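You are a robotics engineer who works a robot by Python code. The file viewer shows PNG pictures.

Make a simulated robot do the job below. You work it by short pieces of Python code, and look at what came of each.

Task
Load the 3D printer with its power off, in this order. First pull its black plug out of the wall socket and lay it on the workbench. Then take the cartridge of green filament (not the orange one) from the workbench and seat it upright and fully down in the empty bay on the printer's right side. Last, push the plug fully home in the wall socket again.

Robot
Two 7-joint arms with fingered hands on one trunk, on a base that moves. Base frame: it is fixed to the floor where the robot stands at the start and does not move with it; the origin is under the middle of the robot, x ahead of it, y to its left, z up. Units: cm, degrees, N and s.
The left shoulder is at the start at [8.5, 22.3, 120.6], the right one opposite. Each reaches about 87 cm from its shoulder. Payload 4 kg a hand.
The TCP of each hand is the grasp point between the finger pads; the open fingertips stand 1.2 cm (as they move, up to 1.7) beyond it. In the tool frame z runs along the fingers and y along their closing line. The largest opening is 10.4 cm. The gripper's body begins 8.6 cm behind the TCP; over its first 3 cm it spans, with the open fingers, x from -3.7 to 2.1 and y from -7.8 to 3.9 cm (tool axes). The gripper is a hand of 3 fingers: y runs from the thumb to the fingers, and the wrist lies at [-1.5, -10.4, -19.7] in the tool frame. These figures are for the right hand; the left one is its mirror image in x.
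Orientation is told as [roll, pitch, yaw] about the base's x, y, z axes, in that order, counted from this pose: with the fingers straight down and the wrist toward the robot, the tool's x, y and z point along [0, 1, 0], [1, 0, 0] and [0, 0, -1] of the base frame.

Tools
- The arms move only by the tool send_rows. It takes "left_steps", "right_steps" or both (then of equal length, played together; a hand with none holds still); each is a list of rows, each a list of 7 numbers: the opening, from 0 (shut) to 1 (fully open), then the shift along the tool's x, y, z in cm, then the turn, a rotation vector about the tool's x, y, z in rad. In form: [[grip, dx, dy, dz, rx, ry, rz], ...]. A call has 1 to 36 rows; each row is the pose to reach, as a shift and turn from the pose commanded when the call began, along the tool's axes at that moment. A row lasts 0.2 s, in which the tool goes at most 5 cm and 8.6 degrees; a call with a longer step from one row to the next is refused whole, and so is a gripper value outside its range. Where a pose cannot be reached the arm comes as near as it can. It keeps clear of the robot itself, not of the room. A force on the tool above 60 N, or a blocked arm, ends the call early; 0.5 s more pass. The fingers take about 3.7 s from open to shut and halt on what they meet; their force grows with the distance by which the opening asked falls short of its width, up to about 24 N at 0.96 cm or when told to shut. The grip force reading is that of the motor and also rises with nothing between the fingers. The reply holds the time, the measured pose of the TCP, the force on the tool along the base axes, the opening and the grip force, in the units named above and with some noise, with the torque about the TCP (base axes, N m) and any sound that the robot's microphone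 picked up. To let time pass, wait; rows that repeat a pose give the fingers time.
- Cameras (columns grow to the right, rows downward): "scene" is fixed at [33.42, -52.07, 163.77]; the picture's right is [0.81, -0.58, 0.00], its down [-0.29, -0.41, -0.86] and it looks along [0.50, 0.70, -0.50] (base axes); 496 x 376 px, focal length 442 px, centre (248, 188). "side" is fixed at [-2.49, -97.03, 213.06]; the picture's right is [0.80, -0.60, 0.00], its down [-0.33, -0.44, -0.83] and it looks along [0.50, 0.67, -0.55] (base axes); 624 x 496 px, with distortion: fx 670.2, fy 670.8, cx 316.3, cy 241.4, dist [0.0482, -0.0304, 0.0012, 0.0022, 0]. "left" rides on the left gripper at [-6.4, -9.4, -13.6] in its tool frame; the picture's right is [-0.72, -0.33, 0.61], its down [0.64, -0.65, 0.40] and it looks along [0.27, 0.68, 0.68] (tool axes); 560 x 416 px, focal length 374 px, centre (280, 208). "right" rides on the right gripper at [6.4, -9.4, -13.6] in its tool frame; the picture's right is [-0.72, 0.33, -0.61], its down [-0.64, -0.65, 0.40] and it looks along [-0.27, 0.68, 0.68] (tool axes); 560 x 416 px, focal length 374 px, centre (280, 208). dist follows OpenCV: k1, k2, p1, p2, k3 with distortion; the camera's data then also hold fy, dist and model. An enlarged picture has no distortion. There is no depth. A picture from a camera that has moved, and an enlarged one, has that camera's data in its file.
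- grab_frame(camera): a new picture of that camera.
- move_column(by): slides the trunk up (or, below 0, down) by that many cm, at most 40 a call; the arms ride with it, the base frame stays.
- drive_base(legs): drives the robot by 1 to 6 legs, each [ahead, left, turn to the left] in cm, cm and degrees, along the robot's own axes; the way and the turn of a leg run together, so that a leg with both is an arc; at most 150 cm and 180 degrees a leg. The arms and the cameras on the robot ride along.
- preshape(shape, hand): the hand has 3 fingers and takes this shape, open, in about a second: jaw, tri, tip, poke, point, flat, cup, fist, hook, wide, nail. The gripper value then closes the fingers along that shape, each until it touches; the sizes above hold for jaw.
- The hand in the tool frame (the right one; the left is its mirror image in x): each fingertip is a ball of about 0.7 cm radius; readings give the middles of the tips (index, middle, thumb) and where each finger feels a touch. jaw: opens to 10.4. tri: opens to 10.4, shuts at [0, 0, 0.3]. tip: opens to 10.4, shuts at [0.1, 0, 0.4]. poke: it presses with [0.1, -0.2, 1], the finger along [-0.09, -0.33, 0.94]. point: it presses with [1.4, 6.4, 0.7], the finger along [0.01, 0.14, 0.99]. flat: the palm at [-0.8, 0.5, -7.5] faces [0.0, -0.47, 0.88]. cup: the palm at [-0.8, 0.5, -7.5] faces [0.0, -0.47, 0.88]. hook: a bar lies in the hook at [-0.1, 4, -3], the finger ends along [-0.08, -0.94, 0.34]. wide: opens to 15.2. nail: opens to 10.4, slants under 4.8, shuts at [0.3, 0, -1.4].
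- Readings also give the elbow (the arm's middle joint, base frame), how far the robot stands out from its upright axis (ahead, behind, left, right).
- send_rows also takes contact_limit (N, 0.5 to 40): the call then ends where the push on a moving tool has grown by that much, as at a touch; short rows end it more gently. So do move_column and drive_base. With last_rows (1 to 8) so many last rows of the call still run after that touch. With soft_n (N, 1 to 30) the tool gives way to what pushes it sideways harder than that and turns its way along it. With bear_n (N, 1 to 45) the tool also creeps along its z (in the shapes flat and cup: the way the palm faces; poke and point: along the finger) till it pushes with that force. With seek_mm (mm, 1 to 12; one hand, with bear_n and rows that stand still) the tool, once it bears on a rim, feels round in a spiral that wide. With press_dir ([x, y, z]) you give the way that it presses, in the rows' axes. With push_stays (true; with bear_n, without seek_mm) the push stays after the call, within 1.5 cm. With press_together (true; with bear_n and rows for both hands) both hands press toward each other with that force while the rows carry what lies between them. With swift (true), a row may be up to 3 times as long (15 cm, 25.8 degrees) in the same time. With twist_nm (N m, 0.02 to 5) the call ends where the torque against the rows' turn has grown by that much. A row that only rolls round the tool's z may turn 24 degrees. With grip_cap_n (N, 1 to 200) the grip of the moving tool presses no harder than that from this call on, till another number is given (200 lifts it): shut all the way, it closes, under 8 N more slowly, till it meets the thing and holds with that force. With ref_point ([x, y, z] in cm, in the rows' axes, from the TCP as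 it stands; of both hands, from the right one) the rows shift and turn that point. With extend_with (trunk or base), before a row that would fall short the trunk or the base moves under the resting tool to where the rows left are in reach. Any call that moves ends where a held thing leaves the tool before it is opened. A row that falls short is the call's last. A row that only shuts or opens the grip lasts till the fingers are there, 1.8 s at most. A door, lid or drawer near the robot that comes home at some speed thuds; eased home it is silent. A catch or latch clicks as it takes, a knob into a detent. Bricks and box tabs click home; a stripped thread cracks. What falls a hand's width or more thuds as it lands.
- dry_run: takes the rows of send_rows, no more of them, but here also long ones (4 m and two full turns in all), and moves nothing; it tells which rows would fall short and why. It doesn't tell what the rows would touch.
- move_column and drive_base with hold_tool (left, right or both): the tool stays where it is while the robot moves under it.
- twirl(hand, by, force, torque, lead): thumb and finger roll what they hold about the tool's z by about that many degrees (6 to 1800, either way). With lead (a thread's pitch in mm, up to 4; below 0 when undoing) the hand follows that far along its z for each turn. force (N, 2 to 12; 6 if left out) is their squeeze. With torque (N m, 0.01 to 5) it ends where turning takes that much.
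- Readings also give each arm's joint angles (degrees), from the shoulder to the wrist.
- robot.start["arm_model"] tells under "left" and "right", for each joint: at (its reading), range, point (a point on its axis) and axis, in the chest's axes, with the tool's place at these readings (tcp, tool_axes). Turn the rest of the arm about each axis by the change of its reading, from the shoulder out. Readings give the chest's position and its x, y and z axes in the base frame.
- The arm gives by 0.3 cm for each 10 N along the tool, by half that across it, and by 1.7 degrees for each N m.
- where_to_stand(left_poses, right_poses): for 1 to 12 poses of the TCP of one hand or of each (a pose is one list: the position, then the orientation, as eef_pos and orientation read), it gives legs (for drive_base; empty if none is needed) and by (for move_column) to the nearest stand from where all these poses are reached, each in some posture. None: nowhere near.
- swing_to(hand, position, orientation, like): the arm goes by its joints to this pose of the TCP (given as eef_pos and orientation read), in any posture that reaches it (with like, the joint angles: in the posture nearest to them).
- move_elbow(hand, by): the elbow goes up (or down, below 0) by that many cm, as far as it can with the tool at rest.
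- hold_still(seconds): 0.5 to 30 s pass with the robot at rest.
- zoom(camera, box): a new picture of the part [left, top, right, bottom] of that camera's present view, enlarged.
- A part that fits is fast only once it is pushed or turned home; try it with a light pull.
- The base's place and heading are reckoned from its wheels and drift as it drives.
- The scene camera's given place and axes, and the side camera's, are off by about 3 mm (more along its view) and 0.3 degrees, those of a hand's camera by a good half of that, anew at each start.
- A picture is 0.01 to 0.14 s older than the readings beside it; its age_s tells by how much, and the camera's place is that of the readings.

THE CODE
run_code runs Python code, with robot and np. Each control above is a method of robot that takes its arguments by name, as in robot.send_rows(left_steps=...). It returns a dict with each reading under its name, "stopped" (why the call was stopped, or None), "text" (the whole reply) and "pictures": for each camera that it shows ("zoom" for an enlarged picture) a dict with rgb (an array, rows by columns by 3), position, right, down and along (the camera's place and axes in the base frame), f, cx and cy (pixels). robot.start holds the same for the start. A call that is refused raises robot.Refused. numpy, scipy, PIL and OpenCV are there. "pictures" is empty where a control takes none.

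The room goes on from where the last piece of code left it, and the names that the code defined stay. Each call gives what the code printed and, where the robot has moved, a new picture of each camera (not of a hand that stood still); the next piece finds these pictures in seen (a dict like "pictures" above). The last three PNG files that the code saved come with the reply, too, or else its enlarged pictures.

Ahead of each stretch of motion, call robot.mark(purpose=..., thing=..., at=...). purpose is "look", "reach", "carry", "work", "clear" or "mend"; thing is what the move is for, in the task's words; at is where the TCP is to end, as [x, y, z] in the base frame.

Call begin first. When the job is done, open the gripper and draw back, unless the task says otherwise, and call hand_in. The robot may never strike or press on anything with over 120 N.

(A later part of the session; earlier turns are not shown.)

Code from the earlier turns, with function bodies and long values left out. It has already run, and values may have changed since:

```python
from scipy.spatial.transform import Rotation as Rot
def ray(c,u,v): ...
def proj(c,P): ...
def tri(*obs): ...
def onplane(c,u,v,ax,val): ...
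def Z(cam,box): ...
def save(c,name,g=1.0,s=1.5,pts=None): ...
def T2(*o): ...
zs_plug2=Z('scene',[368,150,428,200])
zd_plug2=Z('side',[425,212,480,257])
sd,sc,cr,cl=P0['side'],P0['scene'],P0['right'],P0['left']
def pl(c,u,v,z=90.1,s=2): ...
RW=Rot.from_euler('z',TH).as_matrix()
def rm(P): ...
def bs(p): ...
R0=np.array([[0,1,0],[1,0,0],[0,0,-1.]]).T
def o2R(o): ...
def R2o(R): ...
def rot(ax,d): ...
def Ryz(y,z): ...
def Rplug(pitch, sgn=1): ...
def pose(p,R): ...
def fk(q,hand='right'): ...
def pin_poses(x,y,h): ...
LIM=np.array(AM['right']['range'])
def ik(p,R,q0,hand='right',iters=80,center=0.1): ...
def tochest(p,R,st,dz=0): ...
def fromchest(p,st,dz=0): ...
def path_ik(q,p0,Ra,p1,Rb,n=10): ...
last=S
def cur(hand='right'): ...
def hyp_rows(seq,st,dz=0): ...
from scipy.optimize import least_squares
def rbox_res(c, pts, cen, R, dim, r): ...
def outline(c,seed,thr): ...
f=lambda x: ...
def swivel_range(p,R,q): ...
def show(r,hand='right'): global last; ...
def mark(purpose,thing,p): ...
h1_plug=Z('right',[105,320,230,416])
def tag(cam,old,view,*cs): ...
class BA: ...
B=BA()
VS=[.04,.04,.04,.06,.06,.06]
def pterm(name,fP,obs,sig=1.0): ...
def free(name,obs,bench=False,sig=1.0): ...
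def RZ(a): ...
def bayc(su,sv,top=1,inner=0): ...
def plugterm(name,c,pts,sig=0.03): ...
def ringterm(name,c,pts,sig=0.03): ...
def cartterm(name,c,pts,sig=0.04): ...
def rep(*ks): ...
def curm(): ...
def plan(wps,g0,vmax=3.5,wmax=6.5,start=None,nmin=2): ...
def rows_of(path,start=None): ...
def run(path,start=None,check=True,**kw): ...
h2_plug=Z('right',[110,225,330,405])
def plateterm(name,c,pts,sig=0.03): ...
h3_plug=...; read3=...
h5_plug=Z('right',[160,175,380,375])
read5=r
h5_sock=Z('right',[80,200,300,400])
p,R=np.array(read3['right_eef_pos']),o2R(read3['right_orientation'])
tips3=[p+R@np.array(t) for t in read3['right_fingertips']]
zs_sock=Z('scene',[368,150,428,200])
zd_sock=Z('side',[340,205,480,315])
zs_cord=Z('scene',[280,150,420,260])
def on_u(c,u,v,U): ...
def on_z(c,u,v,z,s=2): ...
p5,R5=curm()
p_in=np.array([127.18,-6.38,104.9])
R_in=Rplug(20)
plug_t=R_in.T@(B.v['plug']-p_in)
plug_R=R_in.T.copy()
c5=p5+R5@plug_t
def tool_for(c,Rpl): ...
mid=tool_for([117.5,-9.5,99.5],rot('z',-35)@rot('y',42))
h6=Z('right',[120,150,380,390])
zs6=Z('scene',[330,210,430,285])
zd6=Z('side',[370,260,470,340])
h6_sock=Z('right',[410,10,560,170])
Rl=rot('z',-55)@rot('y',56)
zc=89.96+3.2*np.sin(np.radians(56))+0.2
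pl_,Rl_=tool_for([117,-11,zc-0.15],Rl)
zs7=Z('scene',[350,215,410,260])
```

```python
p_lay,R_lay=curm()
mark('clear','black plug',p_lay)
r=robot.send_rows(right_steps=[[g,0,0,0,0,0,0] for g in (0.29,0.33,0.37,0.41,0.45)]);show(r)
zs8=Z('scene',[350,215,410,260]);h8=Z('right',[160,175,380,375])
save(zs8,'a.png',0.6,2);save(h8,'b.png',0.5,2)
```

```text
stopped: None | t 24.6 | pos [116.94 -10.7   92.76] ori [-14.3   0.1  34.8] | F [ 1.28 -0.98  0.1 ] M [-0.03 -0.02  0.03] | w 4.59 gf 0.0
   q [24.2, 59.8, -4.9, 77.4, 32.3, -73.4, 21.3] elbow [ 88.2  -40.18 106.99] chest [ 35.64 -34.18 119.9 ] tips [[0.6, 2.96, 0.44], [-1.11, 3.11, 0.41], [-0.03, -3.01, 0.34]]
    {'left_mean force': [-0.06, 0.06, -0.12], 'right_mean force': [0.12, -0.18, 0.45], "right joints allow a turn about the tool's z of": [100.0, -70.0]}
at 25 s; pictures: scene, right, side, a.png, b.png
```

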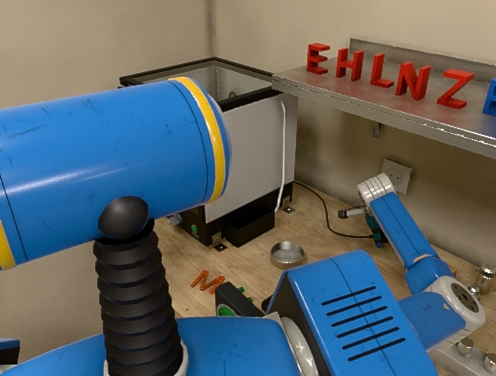

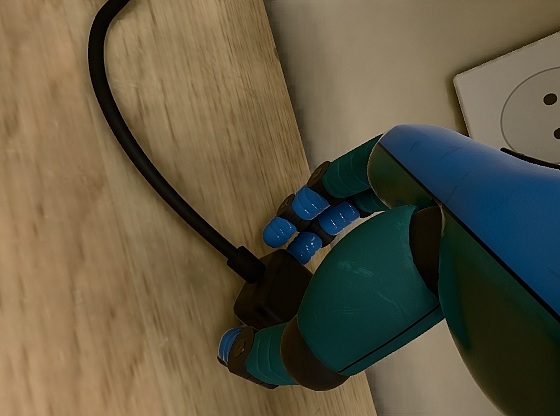

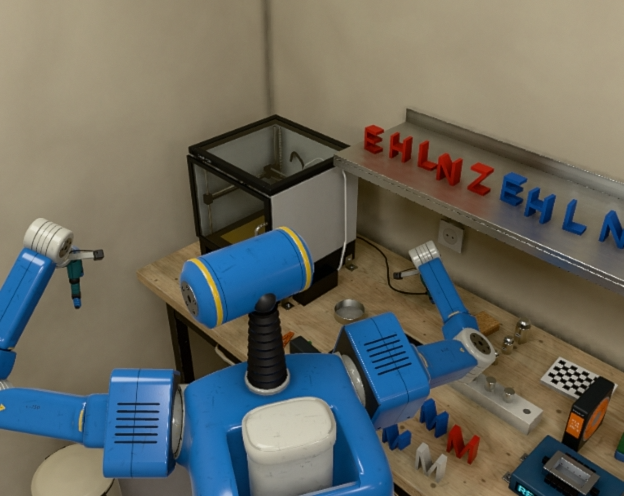

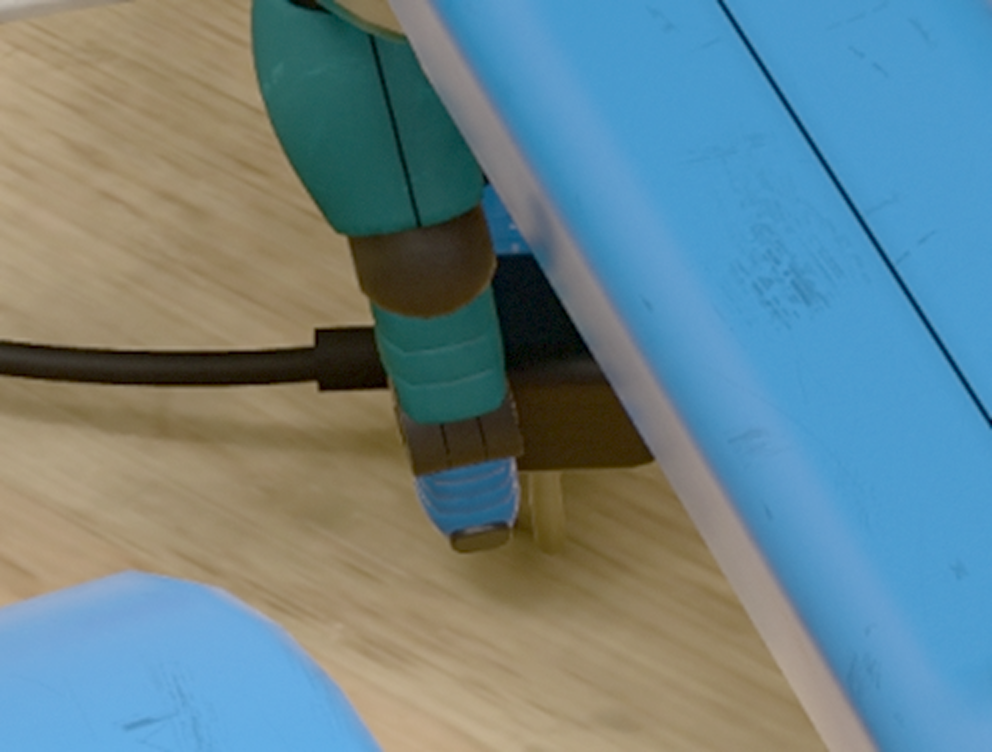

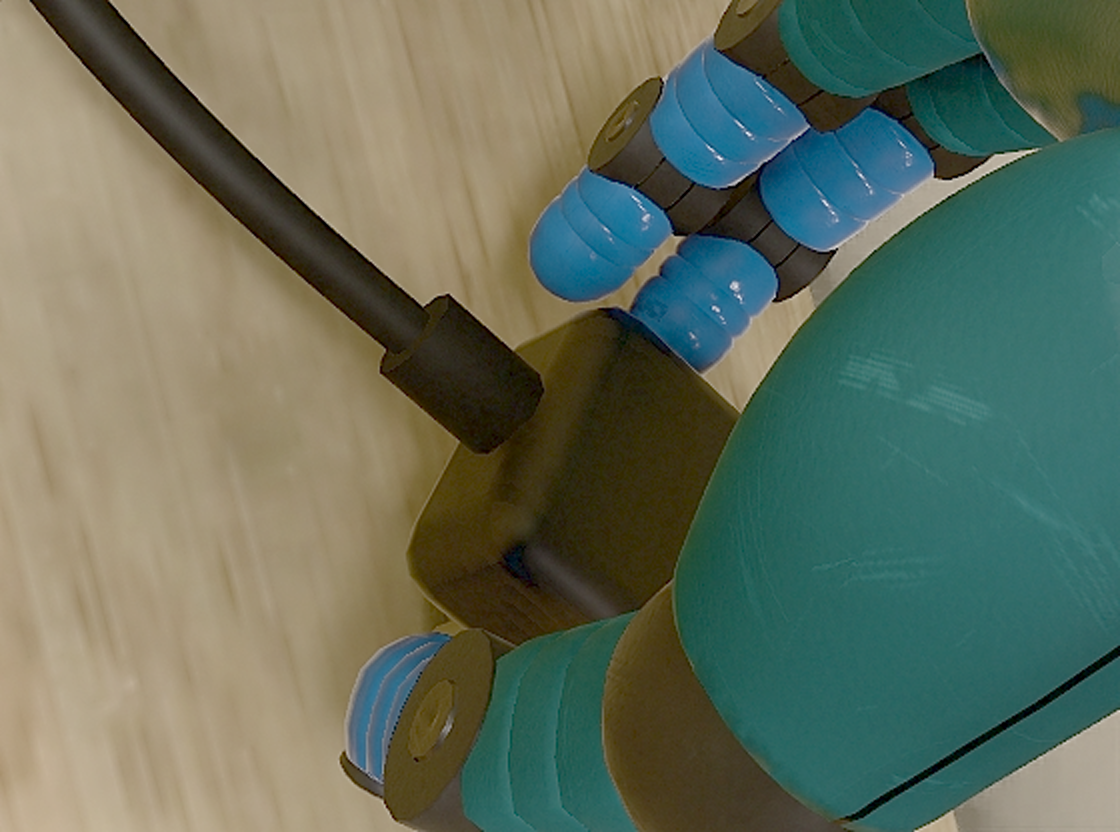

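```python
def holeP(sv): return lambda V:V['plug']+RZ(V['psi'][0])@[V['pdim'][0]/2+V['ring'][1],sv*0.95,0]
pterm('holeL',holeP(1),[(h6_sock,928,446),(zs_sock,398,383),(zd_sock,957,274)]);pterm('holeR',holeP(-1),[(h6_sock,994,617),(zs_sock,490,419),(zd_sock,1005,297),(h5_sock,704,638)])
ringterm('rg_6',h6_sock,[(1020,277),(860,318),(745,420),(693,565),(735,690),(1060,757)],0.02)
plateterm('pt_6',h6_sock,[(526,608),(452,403),(475,346),(800,180),(1110,21)],0.02)
B.solve(False);rep('right','odo','psi','zb','bay','plug','pdim','cart','cdim')
print([np.round(B.terms[k](B.v),1) for k in ('holeL','holeR','rg_6','pt_6')])
tag('scene',1,None,zs8);tag('right',0,None,h8)
def line_res(c,pts,P,a,rad):
    out=[]
    for u,v in pts:
        o,d=ray(c,u/2,v/2);n=np.cross(d,bs(a));n/=np.linalg.norm(n);out.append(abs((bs(P)-o)@n)-rad)
    return np.array(out)
def pt_res(c,uv,P):
    o,d=ray(c,uv[0]/2,uv[1]/2);e=bs(P)-o;return e-d*(e@d)
def fit_plug(obs,c0,Rinit):
    def f(x):
        R=Rot.from_rotvec(x[3:]).as_matrix()@Rinit;c=x[:3];out=[]
        for cam,kind,pts,w in obs:
            cc=B.cam(cam)
            if kind=='box': e=rbox_res(cc,np.array(pts)/2,c,R,B.v['pdim'][:3],B.v['pdim'][3])
            elif kind=='relief': e=line_res(cc,pts,c+R@[REL[0],0,0],R[:,2],REL[1])
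            else: e=pt_res(cc,pts,c+R@np.array(kind))
            out.append(e*w)
        return np.concatenate(out)
    s=least_squares(f,np.r_[c0,0,0,0]);sd_=np.sqrt(np.diag(np.linalg.pinv(s.jac.T@s.jac)))*0.02
    print('rms',np.std(s.fun).round(3),'sd',sd_[:3],np.degrees(sd_[3:]))
    return s.x[:3],Rot.from_rotvec(s.x[3:]).as_matrix()@Rinit
REL=[0.0,0.5]
print(line_res(B.cam(h3_plug),[(310,298),(405,346),(265,383),(360,434)],B.v['plug'],[0,0,1],0),line_res(B.cam(h1_plug),[(385,307),(470,346),(335,393),(422,432)],B.v['plug'],[0,0,1],0))
c8,R8=fit_plug([(h8,'box',[(560,325),(608,308),(690,366),(730,404),(440,480),(408,550),(422,590),(455,620)],1),(h8,'relief',[(455,301),(530,366),(390,382),(460,440)],1),
 (zs8,'box',[(540,470),(630,466),(510,254)],.6),(zs8,'relief',[(325,329),(370,328),(325,390),(380,388)],.6),(zs8,(3.25,-0.95,0),(550,544),.3)],[117.5,-12,93.3],rot('z',-60)@rot('y',85))
print(c8,Rot.from_matrix(R8@rot('y',-90)).as_euler('xyz',degrees=True),'pin tips',c8+R8@[3.4,.95,0],c8+R8@[3.4,-.95,0])
p,R=curm();print('tips in plug',[R8.T@(p+R@np.array(t)-c8) for t in last['right_fingertips']])
```

```text
right [-0.06 -0.11 -0.11 -0.09 -0.08  0.03] +- [0.05 0.06 0.07 0.09 0.08 0.06]
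odo [ 0.52 -0.7   0.32] +- [0.22 0.21 0.16]
psi [-0.01] +- [0.15]
zb [89.98] +- [0.11]
bay [95.41 16.2  95.9  14.09  4.87  0.36] +- [0.08 0.14 0.09 0.05 0.03 0.02]
plug [127.42  -6.46 105.01] +- [0.07 0.06 0.04]
pdim [2.44 3.6  4.   0.67] +- [0.04 0.03 0.02 0.03]
cart [ 66.63 -11.7   -6.05] +- [0.12 0.15 0.2 ]
cdim [ 3.78 13.12 13.59  0.76] +- [0.05 0.06 0.08 0.07]
[array([ 0.2,  1. ,  0.3, -0.4,  0.2,  0.4]), array([-0.2,  0.9,  0.3, -0.2, -0.1,  0. ,  0.4,  0.1]), array([ 0.8,  0.8, -1.2,  0.2,  1.6,  1.2]), array([ 0.3,  0.4, -0.5, -0.3,  0.3])]
[0.65 0.67 0.41 0.43] [0.59 0.59 0.44 0.44]
rms 0.037 sd [0.04 0.01 0.03] [0.85 0.91 0.79]
[117.1  -11.73  93.22] [ -1.44 -11.9  -59.29] pin tips [118.2  -11.89  89.87] [116.57 -12.85  89.92]
tips in plug [array([ 0.6 ,  3.32, -1.83]), array([ 0.49,  3.59, -0.13]), array([ 0.7 , -2.59, -0.78])]
at 25 s; pictures: none, as the robot has not moved
```

```python
RO=[(h3_plug,[(310,298),(405,346),(265,383),(360,434)]),(h1_plug,[(385,307),(470,346),(335,393),(422,432)]),(h2_plug,[(250,302),(330,336),(205,383),(283,416)]),(zs_plug2,[(350,540),(345,575),(408,555),(403,590)])]
s=least_squares(lambda x:np.concatenate([line_res(B.cam(c),p,B.v['plug']+[x[0],0,0],[0,0,1],x[1]) for c,p in RO]),[0,0.5]);print(s.x,s.fun);REL=list(s.x)
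O8=[(h8,'box',[(560,325),(608,308),(690,366),(730,404),(440,480),(408,550),(422,590),(455,620)],1),(h8,'relief',[(455,301),(530,366),(390,382),(460,440)],1),
 (zs8,'box',[(540,470),(630,466),(510,254)],.6),(zs8,'relief',[(325,329),(370,328),(325,390),(380,388)],.6),(zs8,(3.25,-0.95,0),(550,544),.3)]
c8,R8=fit_plug(O8,c8,R8)
print(c8,Rot.from_matrix(R8@rot('y',-90)).as_euler('xyz',degrees=True),'pin tips',c8+R8@[3.4,.95,0],c8+R8@[3.4,-.95,0])
p,R=curm();print('tips in plug',[R8.T@(p+R@np.array(t)-c8) for t in last['right_fingertips']])
a=Z('side',[180,200,300,290]);save(a,'a.png',0.6,1.5);b=Z('side',[400,300,600,460]);save(b,'b.png',0.8,1.5)
for n,pp,z in [('blueM',(433,405),96.5),('redM',(463,432),96.5),('block w1',(455,358),96),('block w4',(509,391),96),('orange',(590,393),103.6),('bigweight',(523,324),96)]:
    print(n,on_z(sd,*pp,z,1))
print('redM foot',on_z(sd,472,463,90,1),'blueM foot',on_z(sd,440,438,90,1),'block foot',on_z(sd,529,433,90,1))
```

```text
[-0.23  0.53] [ 0.    0.02 -0.    0.02 -0.   -0.01 -0.02 -0.03  0.01  0.   -0.   -0.    0.   -0.02 -0.    0.03]
rms 0.022 sd [0.03 0.01 0.03] [0.76 1.   0.6 ]
[117.21 -11.73  93.14] [ -0.66 -14.64 -57.43] pin tips [118.44 -11.96  89.84] [116.84 -12.98  89.86]
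tips in plug [array([ 0.48,  3.27, -1.79]), array([ 0.46,  3.48, -0.09]), array([ 0.5 , -2.68, -0.93])]
blueM [ 79.33 -38.56  96.5 ]
redM [ 77.73 -47.87  96.5 ]
block w1 [ 96.09 -32.74  96.  ]
block w4 [ 95.95 -48.09  96.  ]
orange [100.78 -63.81 103.6 ]
bigweight [119.51 -37.67  96.  ]
redM foot [ 77.15 -51.5   90.  ] blueM foot [ 77.71 -42.47  90.  ] block foot [ 93.51 -55.84  90.  ]
at 25 s; pictures: a.png, b.png
```

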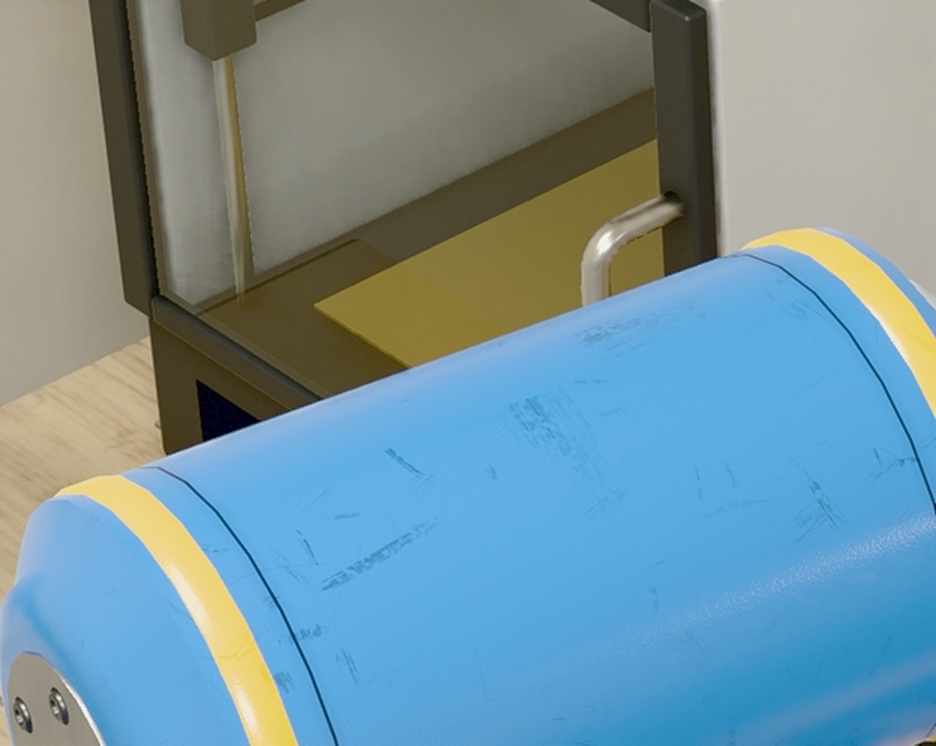

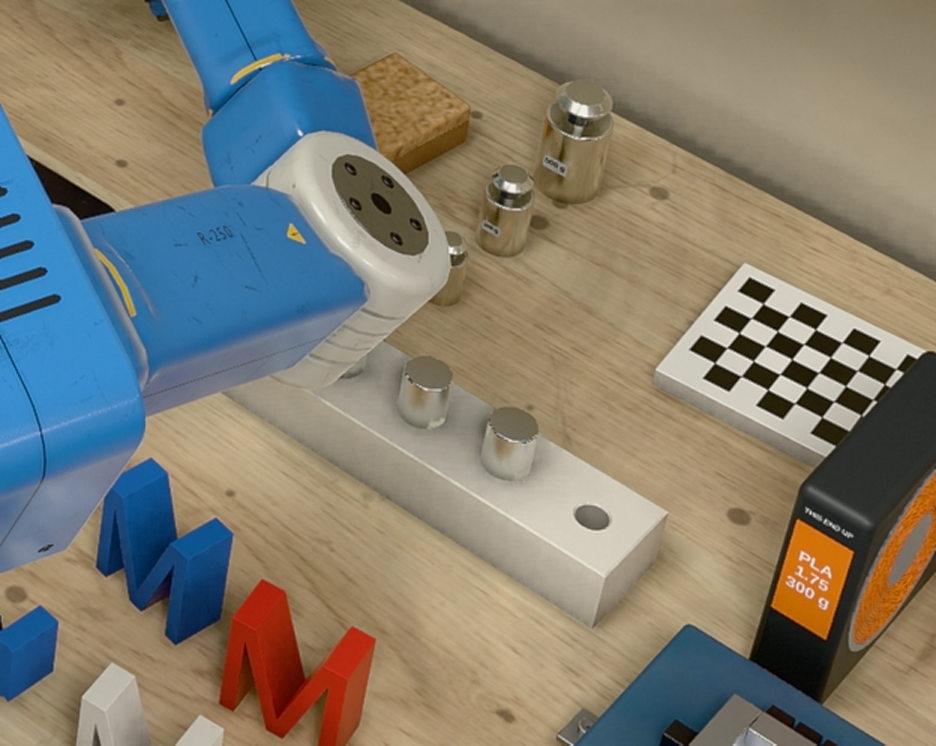

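```python
def chest_pose(p,R,dz=0):
    C=np.array(last['chest axes']).T;c0=np.array(last['chest position'])+[0,0,dz]
    return C.T@(bs(p)-c0),C.T@RW@R
def chest2rm(p,dz=0): return rm(np.array(last['chest axes']).T@p+last['chest position'])+[0,0,dz]
def step_ik(q,p,R,k=0.0,W=np.ones(7),qref=None):
    q=q.copy()
    for it in range(4):
        t,Rt,pts,axs=fk(q);e=np.r_[(p-t)/30,Rot.from_matrix(R@Rt.T).as_rotvec()]
        J=np.r_[np.cross(axs,t-pts).T/30,axs.T];Jp=(J*W).T@np.linalg.inv((J*W)@J.T+1e-6*np.eye(6))
        dq=np.degrees(Jp@e)
        if it==0 and k: dq+=(np.eye(7)-Jp@J)@((qref if qref is not None else LIM.mean(1))-q)*k
        q=q+dq
    return q
Qs=np.array([[-2.8,97.3,5.4,127.4,34.0,-58.1,6.1],[28.3,81.4,-22.1,83.5,43.7,-36.8,-26.2],[26.8,74.1,-21.6,74.0,26.7,-26.3,-25.1],[16.6,74.8,-13.5,90.4,17.8,-36.3,-15.8],[24.0,60.4,-2.1,77.2,36.3,-73.6,20.2],[24.3,59.8,-4.8,77.4,32.4,-73.5,21.2]])
for a,b in zip(Qs[:-1],Qs[1:]):
    pa,Ra=fk(a)[:2];pb,Rb=fk(b)[:2];rv=Rot.from_matrix(Rb@Ra.T).as_rotvec();q=a.copy()
    for s_ in np.linspace(0,1,21)[1:]: q=step_ik(q,pa+(pb-pa)*s_,Rot.from_rotvec(rv*s_).as_matrix()@Ra)
    print(np.round(q-b,1))
```

```text
[ 0.  0. -0.  0.  0.  0.  0.]
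[-0.1 -0.1  0.2 -0.   0.1 -0.1 -0.2]
[-0. -0.  0. -0.  0. -0. -0.]
[-0.  -2.1  2.6 -0.  -2.1 -1.2 -1.8]
[ 0.  0. -0.  0.  0.  0.  0.]
at 25 s; pictures: none, as the robot has not moved
```

```python
def tool_ray(c,rd,u,v,s=2):
    o,d=ray(B.cam(c),u/s,v/s);p,R=np.array(rd['right_eef_pos']),o2R(rd['right_orientation']);return R.T@(o-p),R.T@d
for n,uv in [('DIP',(595,174)),('PIP',(732,33))]:
    o,d=tool_ray(h5_plug,read5,*uv)
    print(n,[o+d*(x-o[0])/d[0] for x in (1.4,1.7,2.0)])
for n,uv in [('mid DIP',(757,285)),('mid PIP',(682,274)),('back of hand',(607,335)),('PIP outer',(663,270))]:
    o,d=tool_ray(zd_sock,read5,*uv)
    print(n,[o+d*(x-o[0])/d[0] for x in (-1.7,-2.1)])
zL=Z('side',[20,215,130,320]);save(zL,'a.png',0.8,1.5)
zS=Z('side',[320,130,400,190]);zS2=Z('scene',[255,55,335,115]);save(zS,'b.png',0.8,2);save(zS2,'c.png',0.8,2)
```

```text
DIP [array([ 1.4 ,  2.92, -0.96]), array([ 1.7 ,  2.21, -1.7 ]), array([ 2.  ,  1.5 , -2.44])]
PIP [array([ 1.4 ,  4.28, -2.85]), array([ 1.7 ,  3.5 , -3.48]), array([ 2.  ,  2.71, -4.11])]
mid DIP [array([-1.7 ,  3.84, -0.34]), array([-2.1 ,  3.13, -1.58])]
mid PIP [array([-1.7 ,  5.22, -2.73]), array([-2.1 ,  4.49, -3.95])]
back of hand [array([ -1.7 ,   1.97, -11.38]), array([ -2.1 ,   1.27, -12.53])]
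PIP outer [array([-1.7 ,  5.64, -3.22]), array([-2.1 ,  4.92, -4.43])]
at 25 s; pictures: a.png, b.png, c.png
```

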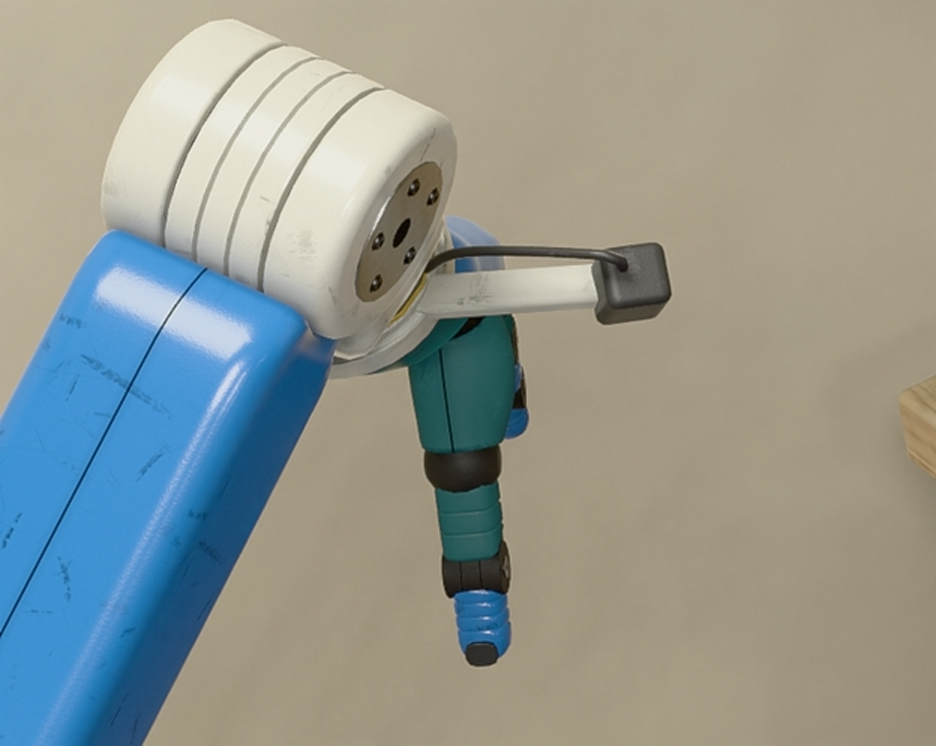

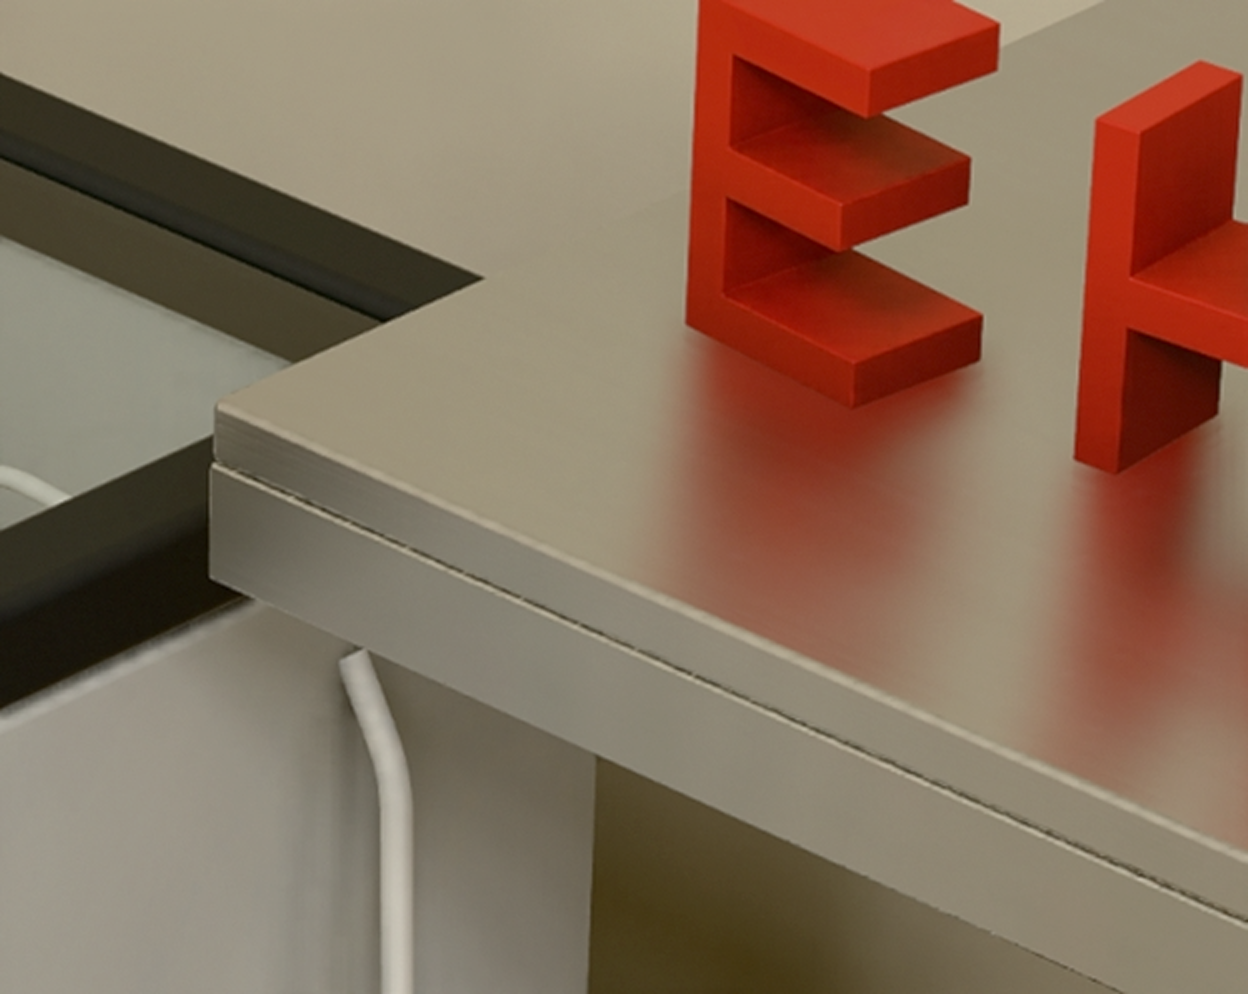

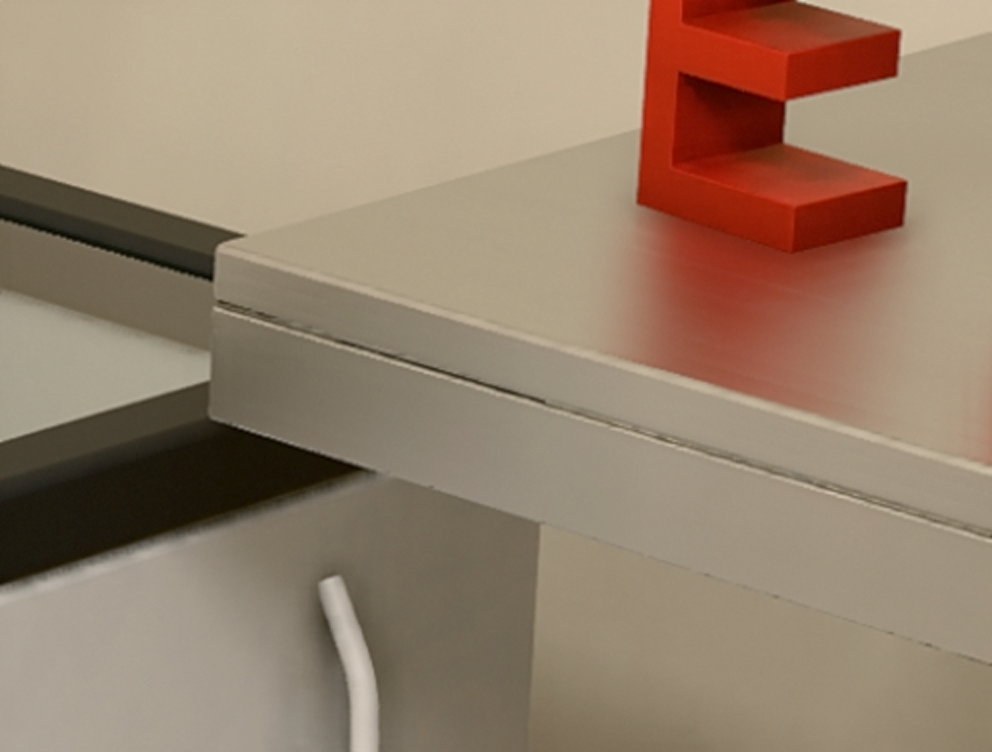

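```python
tag('side',1,None,zS);tag('scene',1,None,zS2)
def T3(*o): 
    P,e=tri(*[(B.cam(c),u/2,v/2) for c,u,v in o]);return rm(P),e
print('shelf lip bottom',T3((zS,210,578),(zS2,210,418)),'top',T3((zS,216,403),(zS2,217,245)))
def sim(path,q=None,dz=0,every=4,label=''):
    q=np.array(last['right_joint angles']) if q is None else q.copy();zs=[]
    for i,(p,R,g) in enumerate(path):
        q=step_ik(q,*chest_pose(p,R,dz));pts=fk(q)[2];e=chest2rm(pts[3],dz);w=chest2rm(pts[5],dz);zs.append(e[2])
        if (every and i%every==every-1) or i==len(path)-1: print(label,i,np.round(q),'tcp',np.round(p),'el',np.round(e),'wr',np.round(w),'minz',round(min(zs),1))
    return q
BETA,GAM=15,10
Rg=rot('x',-GAM)@rot('y',-BETA)@R0
cy=B.v['cart'][2]+180
R_pick=rot('z',cy)@Rg;p_pick=np.r_[B.v['cart'][:2],101.9]
R_bay=rot('x',10)@rot('z',90)@Rg;p_bay=np.array([95.4,14.2,105.5])
def whole(q=None,every=0):
    st=curm()
    segs=[('to look',[(p_lay+[-0.5,-0.3,4],R_lay,0.66),([101,-6,108],rot('z',85)@Rg,0.75)]),
     ('to pre',[([80,-8,110],rot('z',145)@Rg,0.75),(p_pick+[1,0,6],R_pick,0.75)]),('pick',[(p_pick,R_pick,0.7)]),
     ('carry',[(p_pick+[0,0,4],R_pick,0),([80,0,110],rot('z',135)@Rg,0),(p_bay+[0,-3,5],R_bay,0)]),('in',[(p_bay,R_bay,0)]),
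     ('back',[(p_bay+[0,-2,4],R_bay,0),(p_lay+[0,0,6],R_lay,0.6),(p_lay,rot('z',-57)@Rplug(92),0.6)]),
     ('plug',[(p_lay+[0,0,4],R_lay,0),(p_in-[5,0,0],R_in,0),(p_in,R_in,0)])]
    for n,w in segs:
        path=plan(w,0.45,start=st);q=sim(path,q,every=every,label=n);st=path[-1][:2]
whole(every=6)
def elbow_to(q,z):
    p,R=fk(q)[:2]
    for i in range(200):
        t,Rt,pts,axs=fk(q);J=np.r_[np.cross(axs,t-pts).T/30,axs.T];n=np.linalg.svd(J)[2][-1]
        z0=chest2rm(pts[3])[2];g=chest2rm(fk(q+n)[2][3])[2]-z0
        if abs(z-z0)<0.2:break
        q=step_ik(q+n*np.sign(g*(z-z0)),p,R)
    return q
print();whole(elbow_to(np.array(last['right_joint angles']),115))
```

```text
shelf lip bottom (array([ 99.65,  13.44, 131.67]), [0.0, 0.0]) top (array([ 99.58,  13.29, 135.04]), [0.01, 0.01])
to look 5 [ 17.  68.   9.  92.  54. -73.   3.] tcp [112. -10. 104.] el [ 89. -45. 110.] wr [104. -20. 122.] minz 107.5
to look 11 [ 12.  64.  17. 106.  74. -70. -16.] tcp [101.  -6. 108.] el [ 88. -47. 108.] wr [ 98. -21. 124.] minz 107.5
to pre 5 [ 14.  63.  18. 110.  97. -80. -38.] tcp [ 90.  -7. 110.] el [ 88. -46. 107.] wr [ 96. -21. 126.] minz 107.5
to pre 11 [ 20.  58.  11. 118. 114. -92. -51.] tcp [ 76.  -9. 110.] el [ 88. -42. 106.] wr [ 89. -17. 126.] minz 106.0
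to pre 15 [ 23.  53.   3. 127. 120. -95. -54.] tcp [ 68. -12. 108.] el [ 87. -39. 104.] wr [ 83. -15. 124.] minz 104.1
pick 3 [ 15.  50.  -1. 129. 112. -93. -60.] tcp [ 67. -12. 102.] el [ 85. -42. 101.] wr [ 82. -15. 118.] minz 101.1
carry 5 [ 25.  56.   4. 119. 107. -86. -43.] tcp [ 75.  -5. 109.] el [ 88. -39. 106.] wr [ 87. -14. 126.] minz 101.8
carry 11 [ 32.  56.  -1. 104.  81. -69. -26.] tcp [ 89.   6. 110.] el [ 89. -36. 107.] wr [ 93. -10. 125.] minz 101.8
carry 15 [ 36.  53.  -5.  97.  62. -61. -11.] tcp [ 95.  11. 110.] el [ 88. -34. 107.] wr [ 94.  -7. 124.] minz 101.8
in 3 [ 36.  48.  -9.  91.  58. -55. -14.] tcp [ 95.  14. 106.] el [ 87. -32. 105.] wr [ 94.  -4. 119.] minz 105.5
back 5 [ 29.  60.  -1. 101.  51. -71.   8.] tcp [102.   2. 108.] el [ 89. -39. 108.] wr [ 96. -11. 124.] minz 106.1
back 11 [ 27.  65.  -3.  80.  39. -78.  18.] tcp [117. -11. 100.] el [ 89. -41. 110.] wr [106. -15. 119.] minz 106.1
back 15 [ 21.  59.   3.  74.  45. -69.  20.] tcp [117. -11.  93.] el [ 88. -41. 106.] wr [109. -18. 113.] minz 106.1
plug 5 [ 25.  66.  -8.  86.  32. -73.  15.] tcp [117. -10. 100.] el [ 89. -42. 110.] wr [104. -14. 117.] minz 106.9
plug 11 [ 22.  73. -14.  91.  23. -54.  -2.] tcp [119.  -7. 104.] el [ 90. -44. 112.] wr [102. -14. 116.] minz 106.9
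plug 17 [ 29.  75. -26.  73.  26. -25. -22.] tcp [127.  -6. 105.] el [ 90. -43. 114.] wr [109. -17. 113.] minz 106.9

to look 11 [  5. 103.  -7. 105. 104. -32. -15.] tcp [101.  -6. 108.] el [ 88. -51. 127.] wr [ 98. -21. 124.] minz 115.4
to pre 15 [ 25.  78. -12. 128. 133. -75. -69.] tcp [ 68. -12. 108.] el [ 90. -45. 116.] wr [ 83. -15. 124.] minz 115.6
pick 3 [ 20.  75. -17. 129. 126. -71. -73.] tcp [ 67. -12. 102.] el [ 90. -45. 113.] wr [ 82. -15. 118.] minz 113.0
carry 15 [ 47.  75. -34.  97.  76. -39.   0.] tcp [ 95.  11. 110.] el [ 91. -38. 118.] wr [ 94.  -7. 124.] minz 113.7
in 3 [ 47.  68. -38.  92.  70. -36.  -0.] tcp [ 95.  14. 106.] el [ 91. -35. 115.] wr [ 94.  -4. 119.] minz 115.2
back 15 [ 31.  82. -37.  75.  69. -49.  35.] tcp [117. -11.  93.] el [ 91. -44. 117.] wr [109. -18. 113.] minz 116.0
plug 17 [ 43.  84. -53.  74.  15. -21.   6.] tcp [127.  -6. 105.] el [ 91. -42. 120.] wr [109. -17. 113.] minz 117.6
at 25 s; pictures: none, as the robot has not moved
```

```python
mark('clear','black plug',p_lay+[-0.4,-0.3,5])
r=run(plan([(p_lay+[-0.4,-0.3,5],R_lay,0.72)],0.47,vmax=2.0))
h9=Z('right',[110,200,330,400]);tag('right',0,None,h9)
if r['stopped'] is None:
    mark('reach','cartridge of green filament',p_pick)
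    r=robot.move_elbow(hand='right',by=8);show(r)
    path=plan([([101,-6,108],rot('z',85)@Rg,0.72)],0.72);sim(path,every=0)
    if r['stopped'] is None: r=run(path)
zs10=Z('scene',[350,215,410,260]);tag('scene',1,None,zs10)
save(h9,'a.png',0.5,2);save(zs10,'b.png',0.6,2)
```

```text
stopped: None | t 26.0 | pos [116.69 -11.16  98.13] ori [-14.3   0.1  34.8] | F [0.34 0.26 0.8 ] M [-0.   -0.03  0.03] | w 7.43 gf 0.0
   q [26.2, 63.1, -2.6, 80.7, 35.2, -79.6, 20.3] elbow [ 88.97 -40.17 109.18] chest [ 35.64 -34.18 119.9 ] tips [[0.64, 4.39, 0.38], [-1.14, 4.4, 0.45], [-0.17, -4.48, 0.3]]
    {"right joints allow a turn about the tool's z of": [100.0, -80.0]}
stopped: None | t 27.2 | pos [116.67 -11.17  98.1 ] ori [-14.3   0.   34.8] | F [-0.31 -0.77  0.4 ] M [ 0.02 -0.    0.01] | w 7.43 gf 0.1
   q [33.8, 80.1, -30.0, 81.3, 52.0, -67.2, 33.8] elbow [ 90.69 -43.17 117.28] chest [ 35.72 -34.35 119.94] tips [[0.64, 4.39, 0.38], [-1.14, 4.4, 0.45], [-0.17, -4.48, 0.3]]
 10 [  6. 102.  -8. 105. 103. -32. -15.] tcp [101.  -6. 108.] el [ 88. -51. 127.] wr [ 98. -21. 124.] minz 117.4
stopped: None | t 29.8 | pos [100.81  -6.11 108.  ] ori [-10.2 -15.3  87.8] | F [-0.66 -0.41  0.  ] M [0.01 0.01 0.  ] | w 7.43 gf 0.1
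   q [0.3, 107.5, -6.3, 105.6, 110.9, -26.6, -19.1] elbow [ 86.76 -51.31 129.03] chest [ 35.71 -34.37 119.89] tips [[0.64, 4.39, 0.38], [-1.14, 4.4, 0.45], [-0.17, -4.48, 0.3]]
    {"right joints allow a turn about the tool's z of": [0.0, -160.0]}
at 30 s; pictures: scene, right, side, a.png, b.png
```

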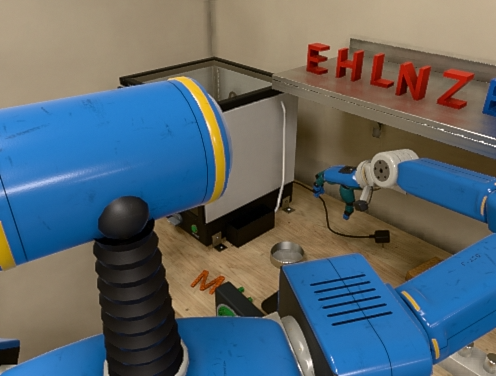

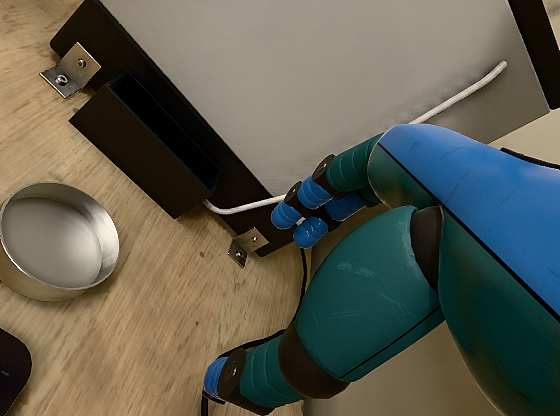

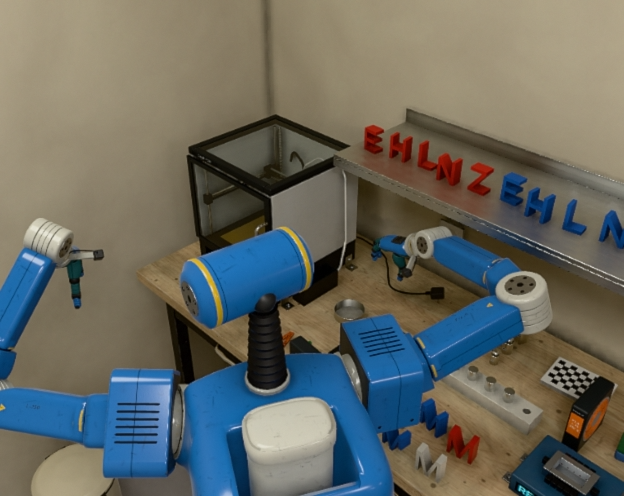

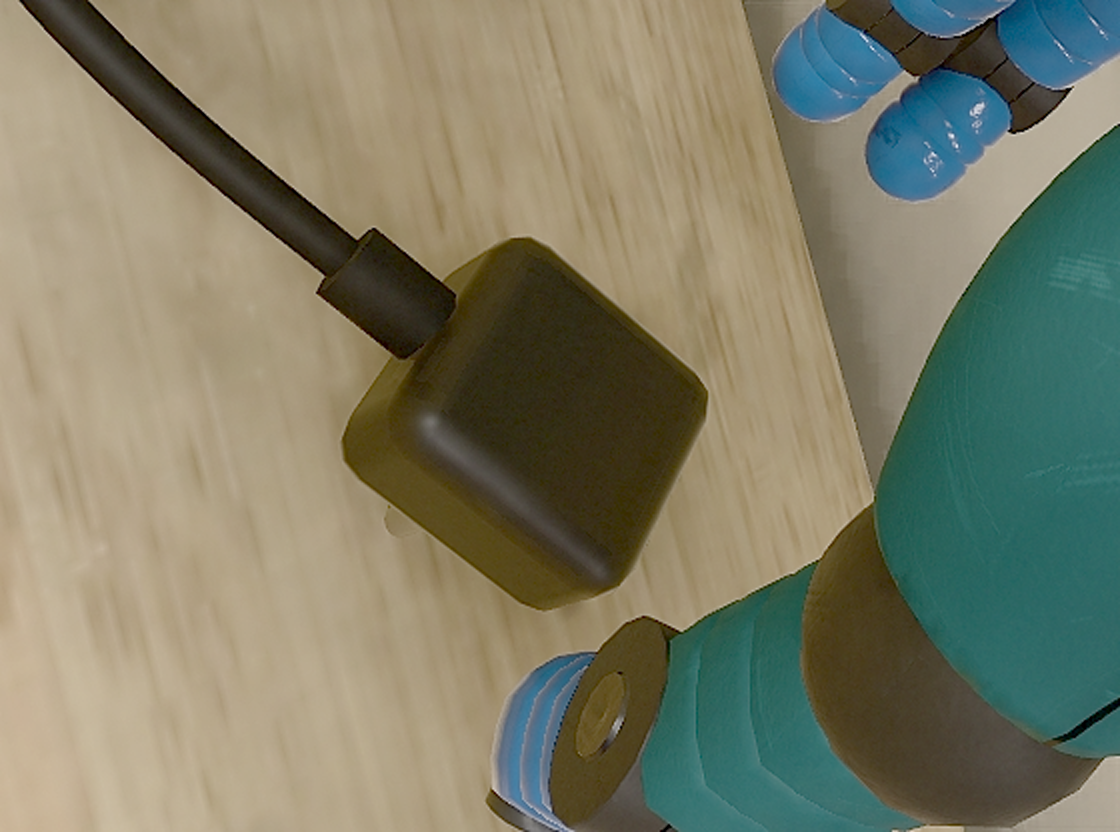

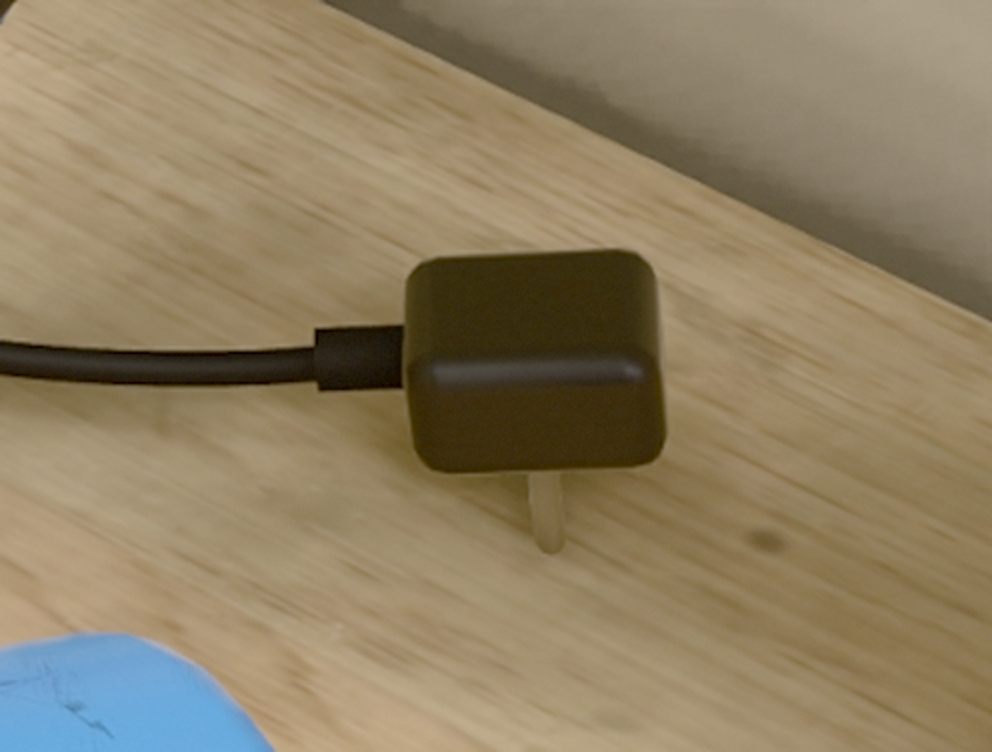

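```python
h10=Z('right',[30,35,280,225]);tag('right',0,'r10',h10);B.var('r10',np.zeros(6),VS)
h10a=Z('right',[35,35,165,135]);h10b=Z('right',[150,160,300,275]);tag('right',0,'r10',h10a,h10b)
save(h10,'a.png',0.4,2);save(h10a,'b.png',0.4,2);save(h10b,'c.png',0.4,2)
```

```text
at 30 s; pictures: a.png, b.png, c.png
```

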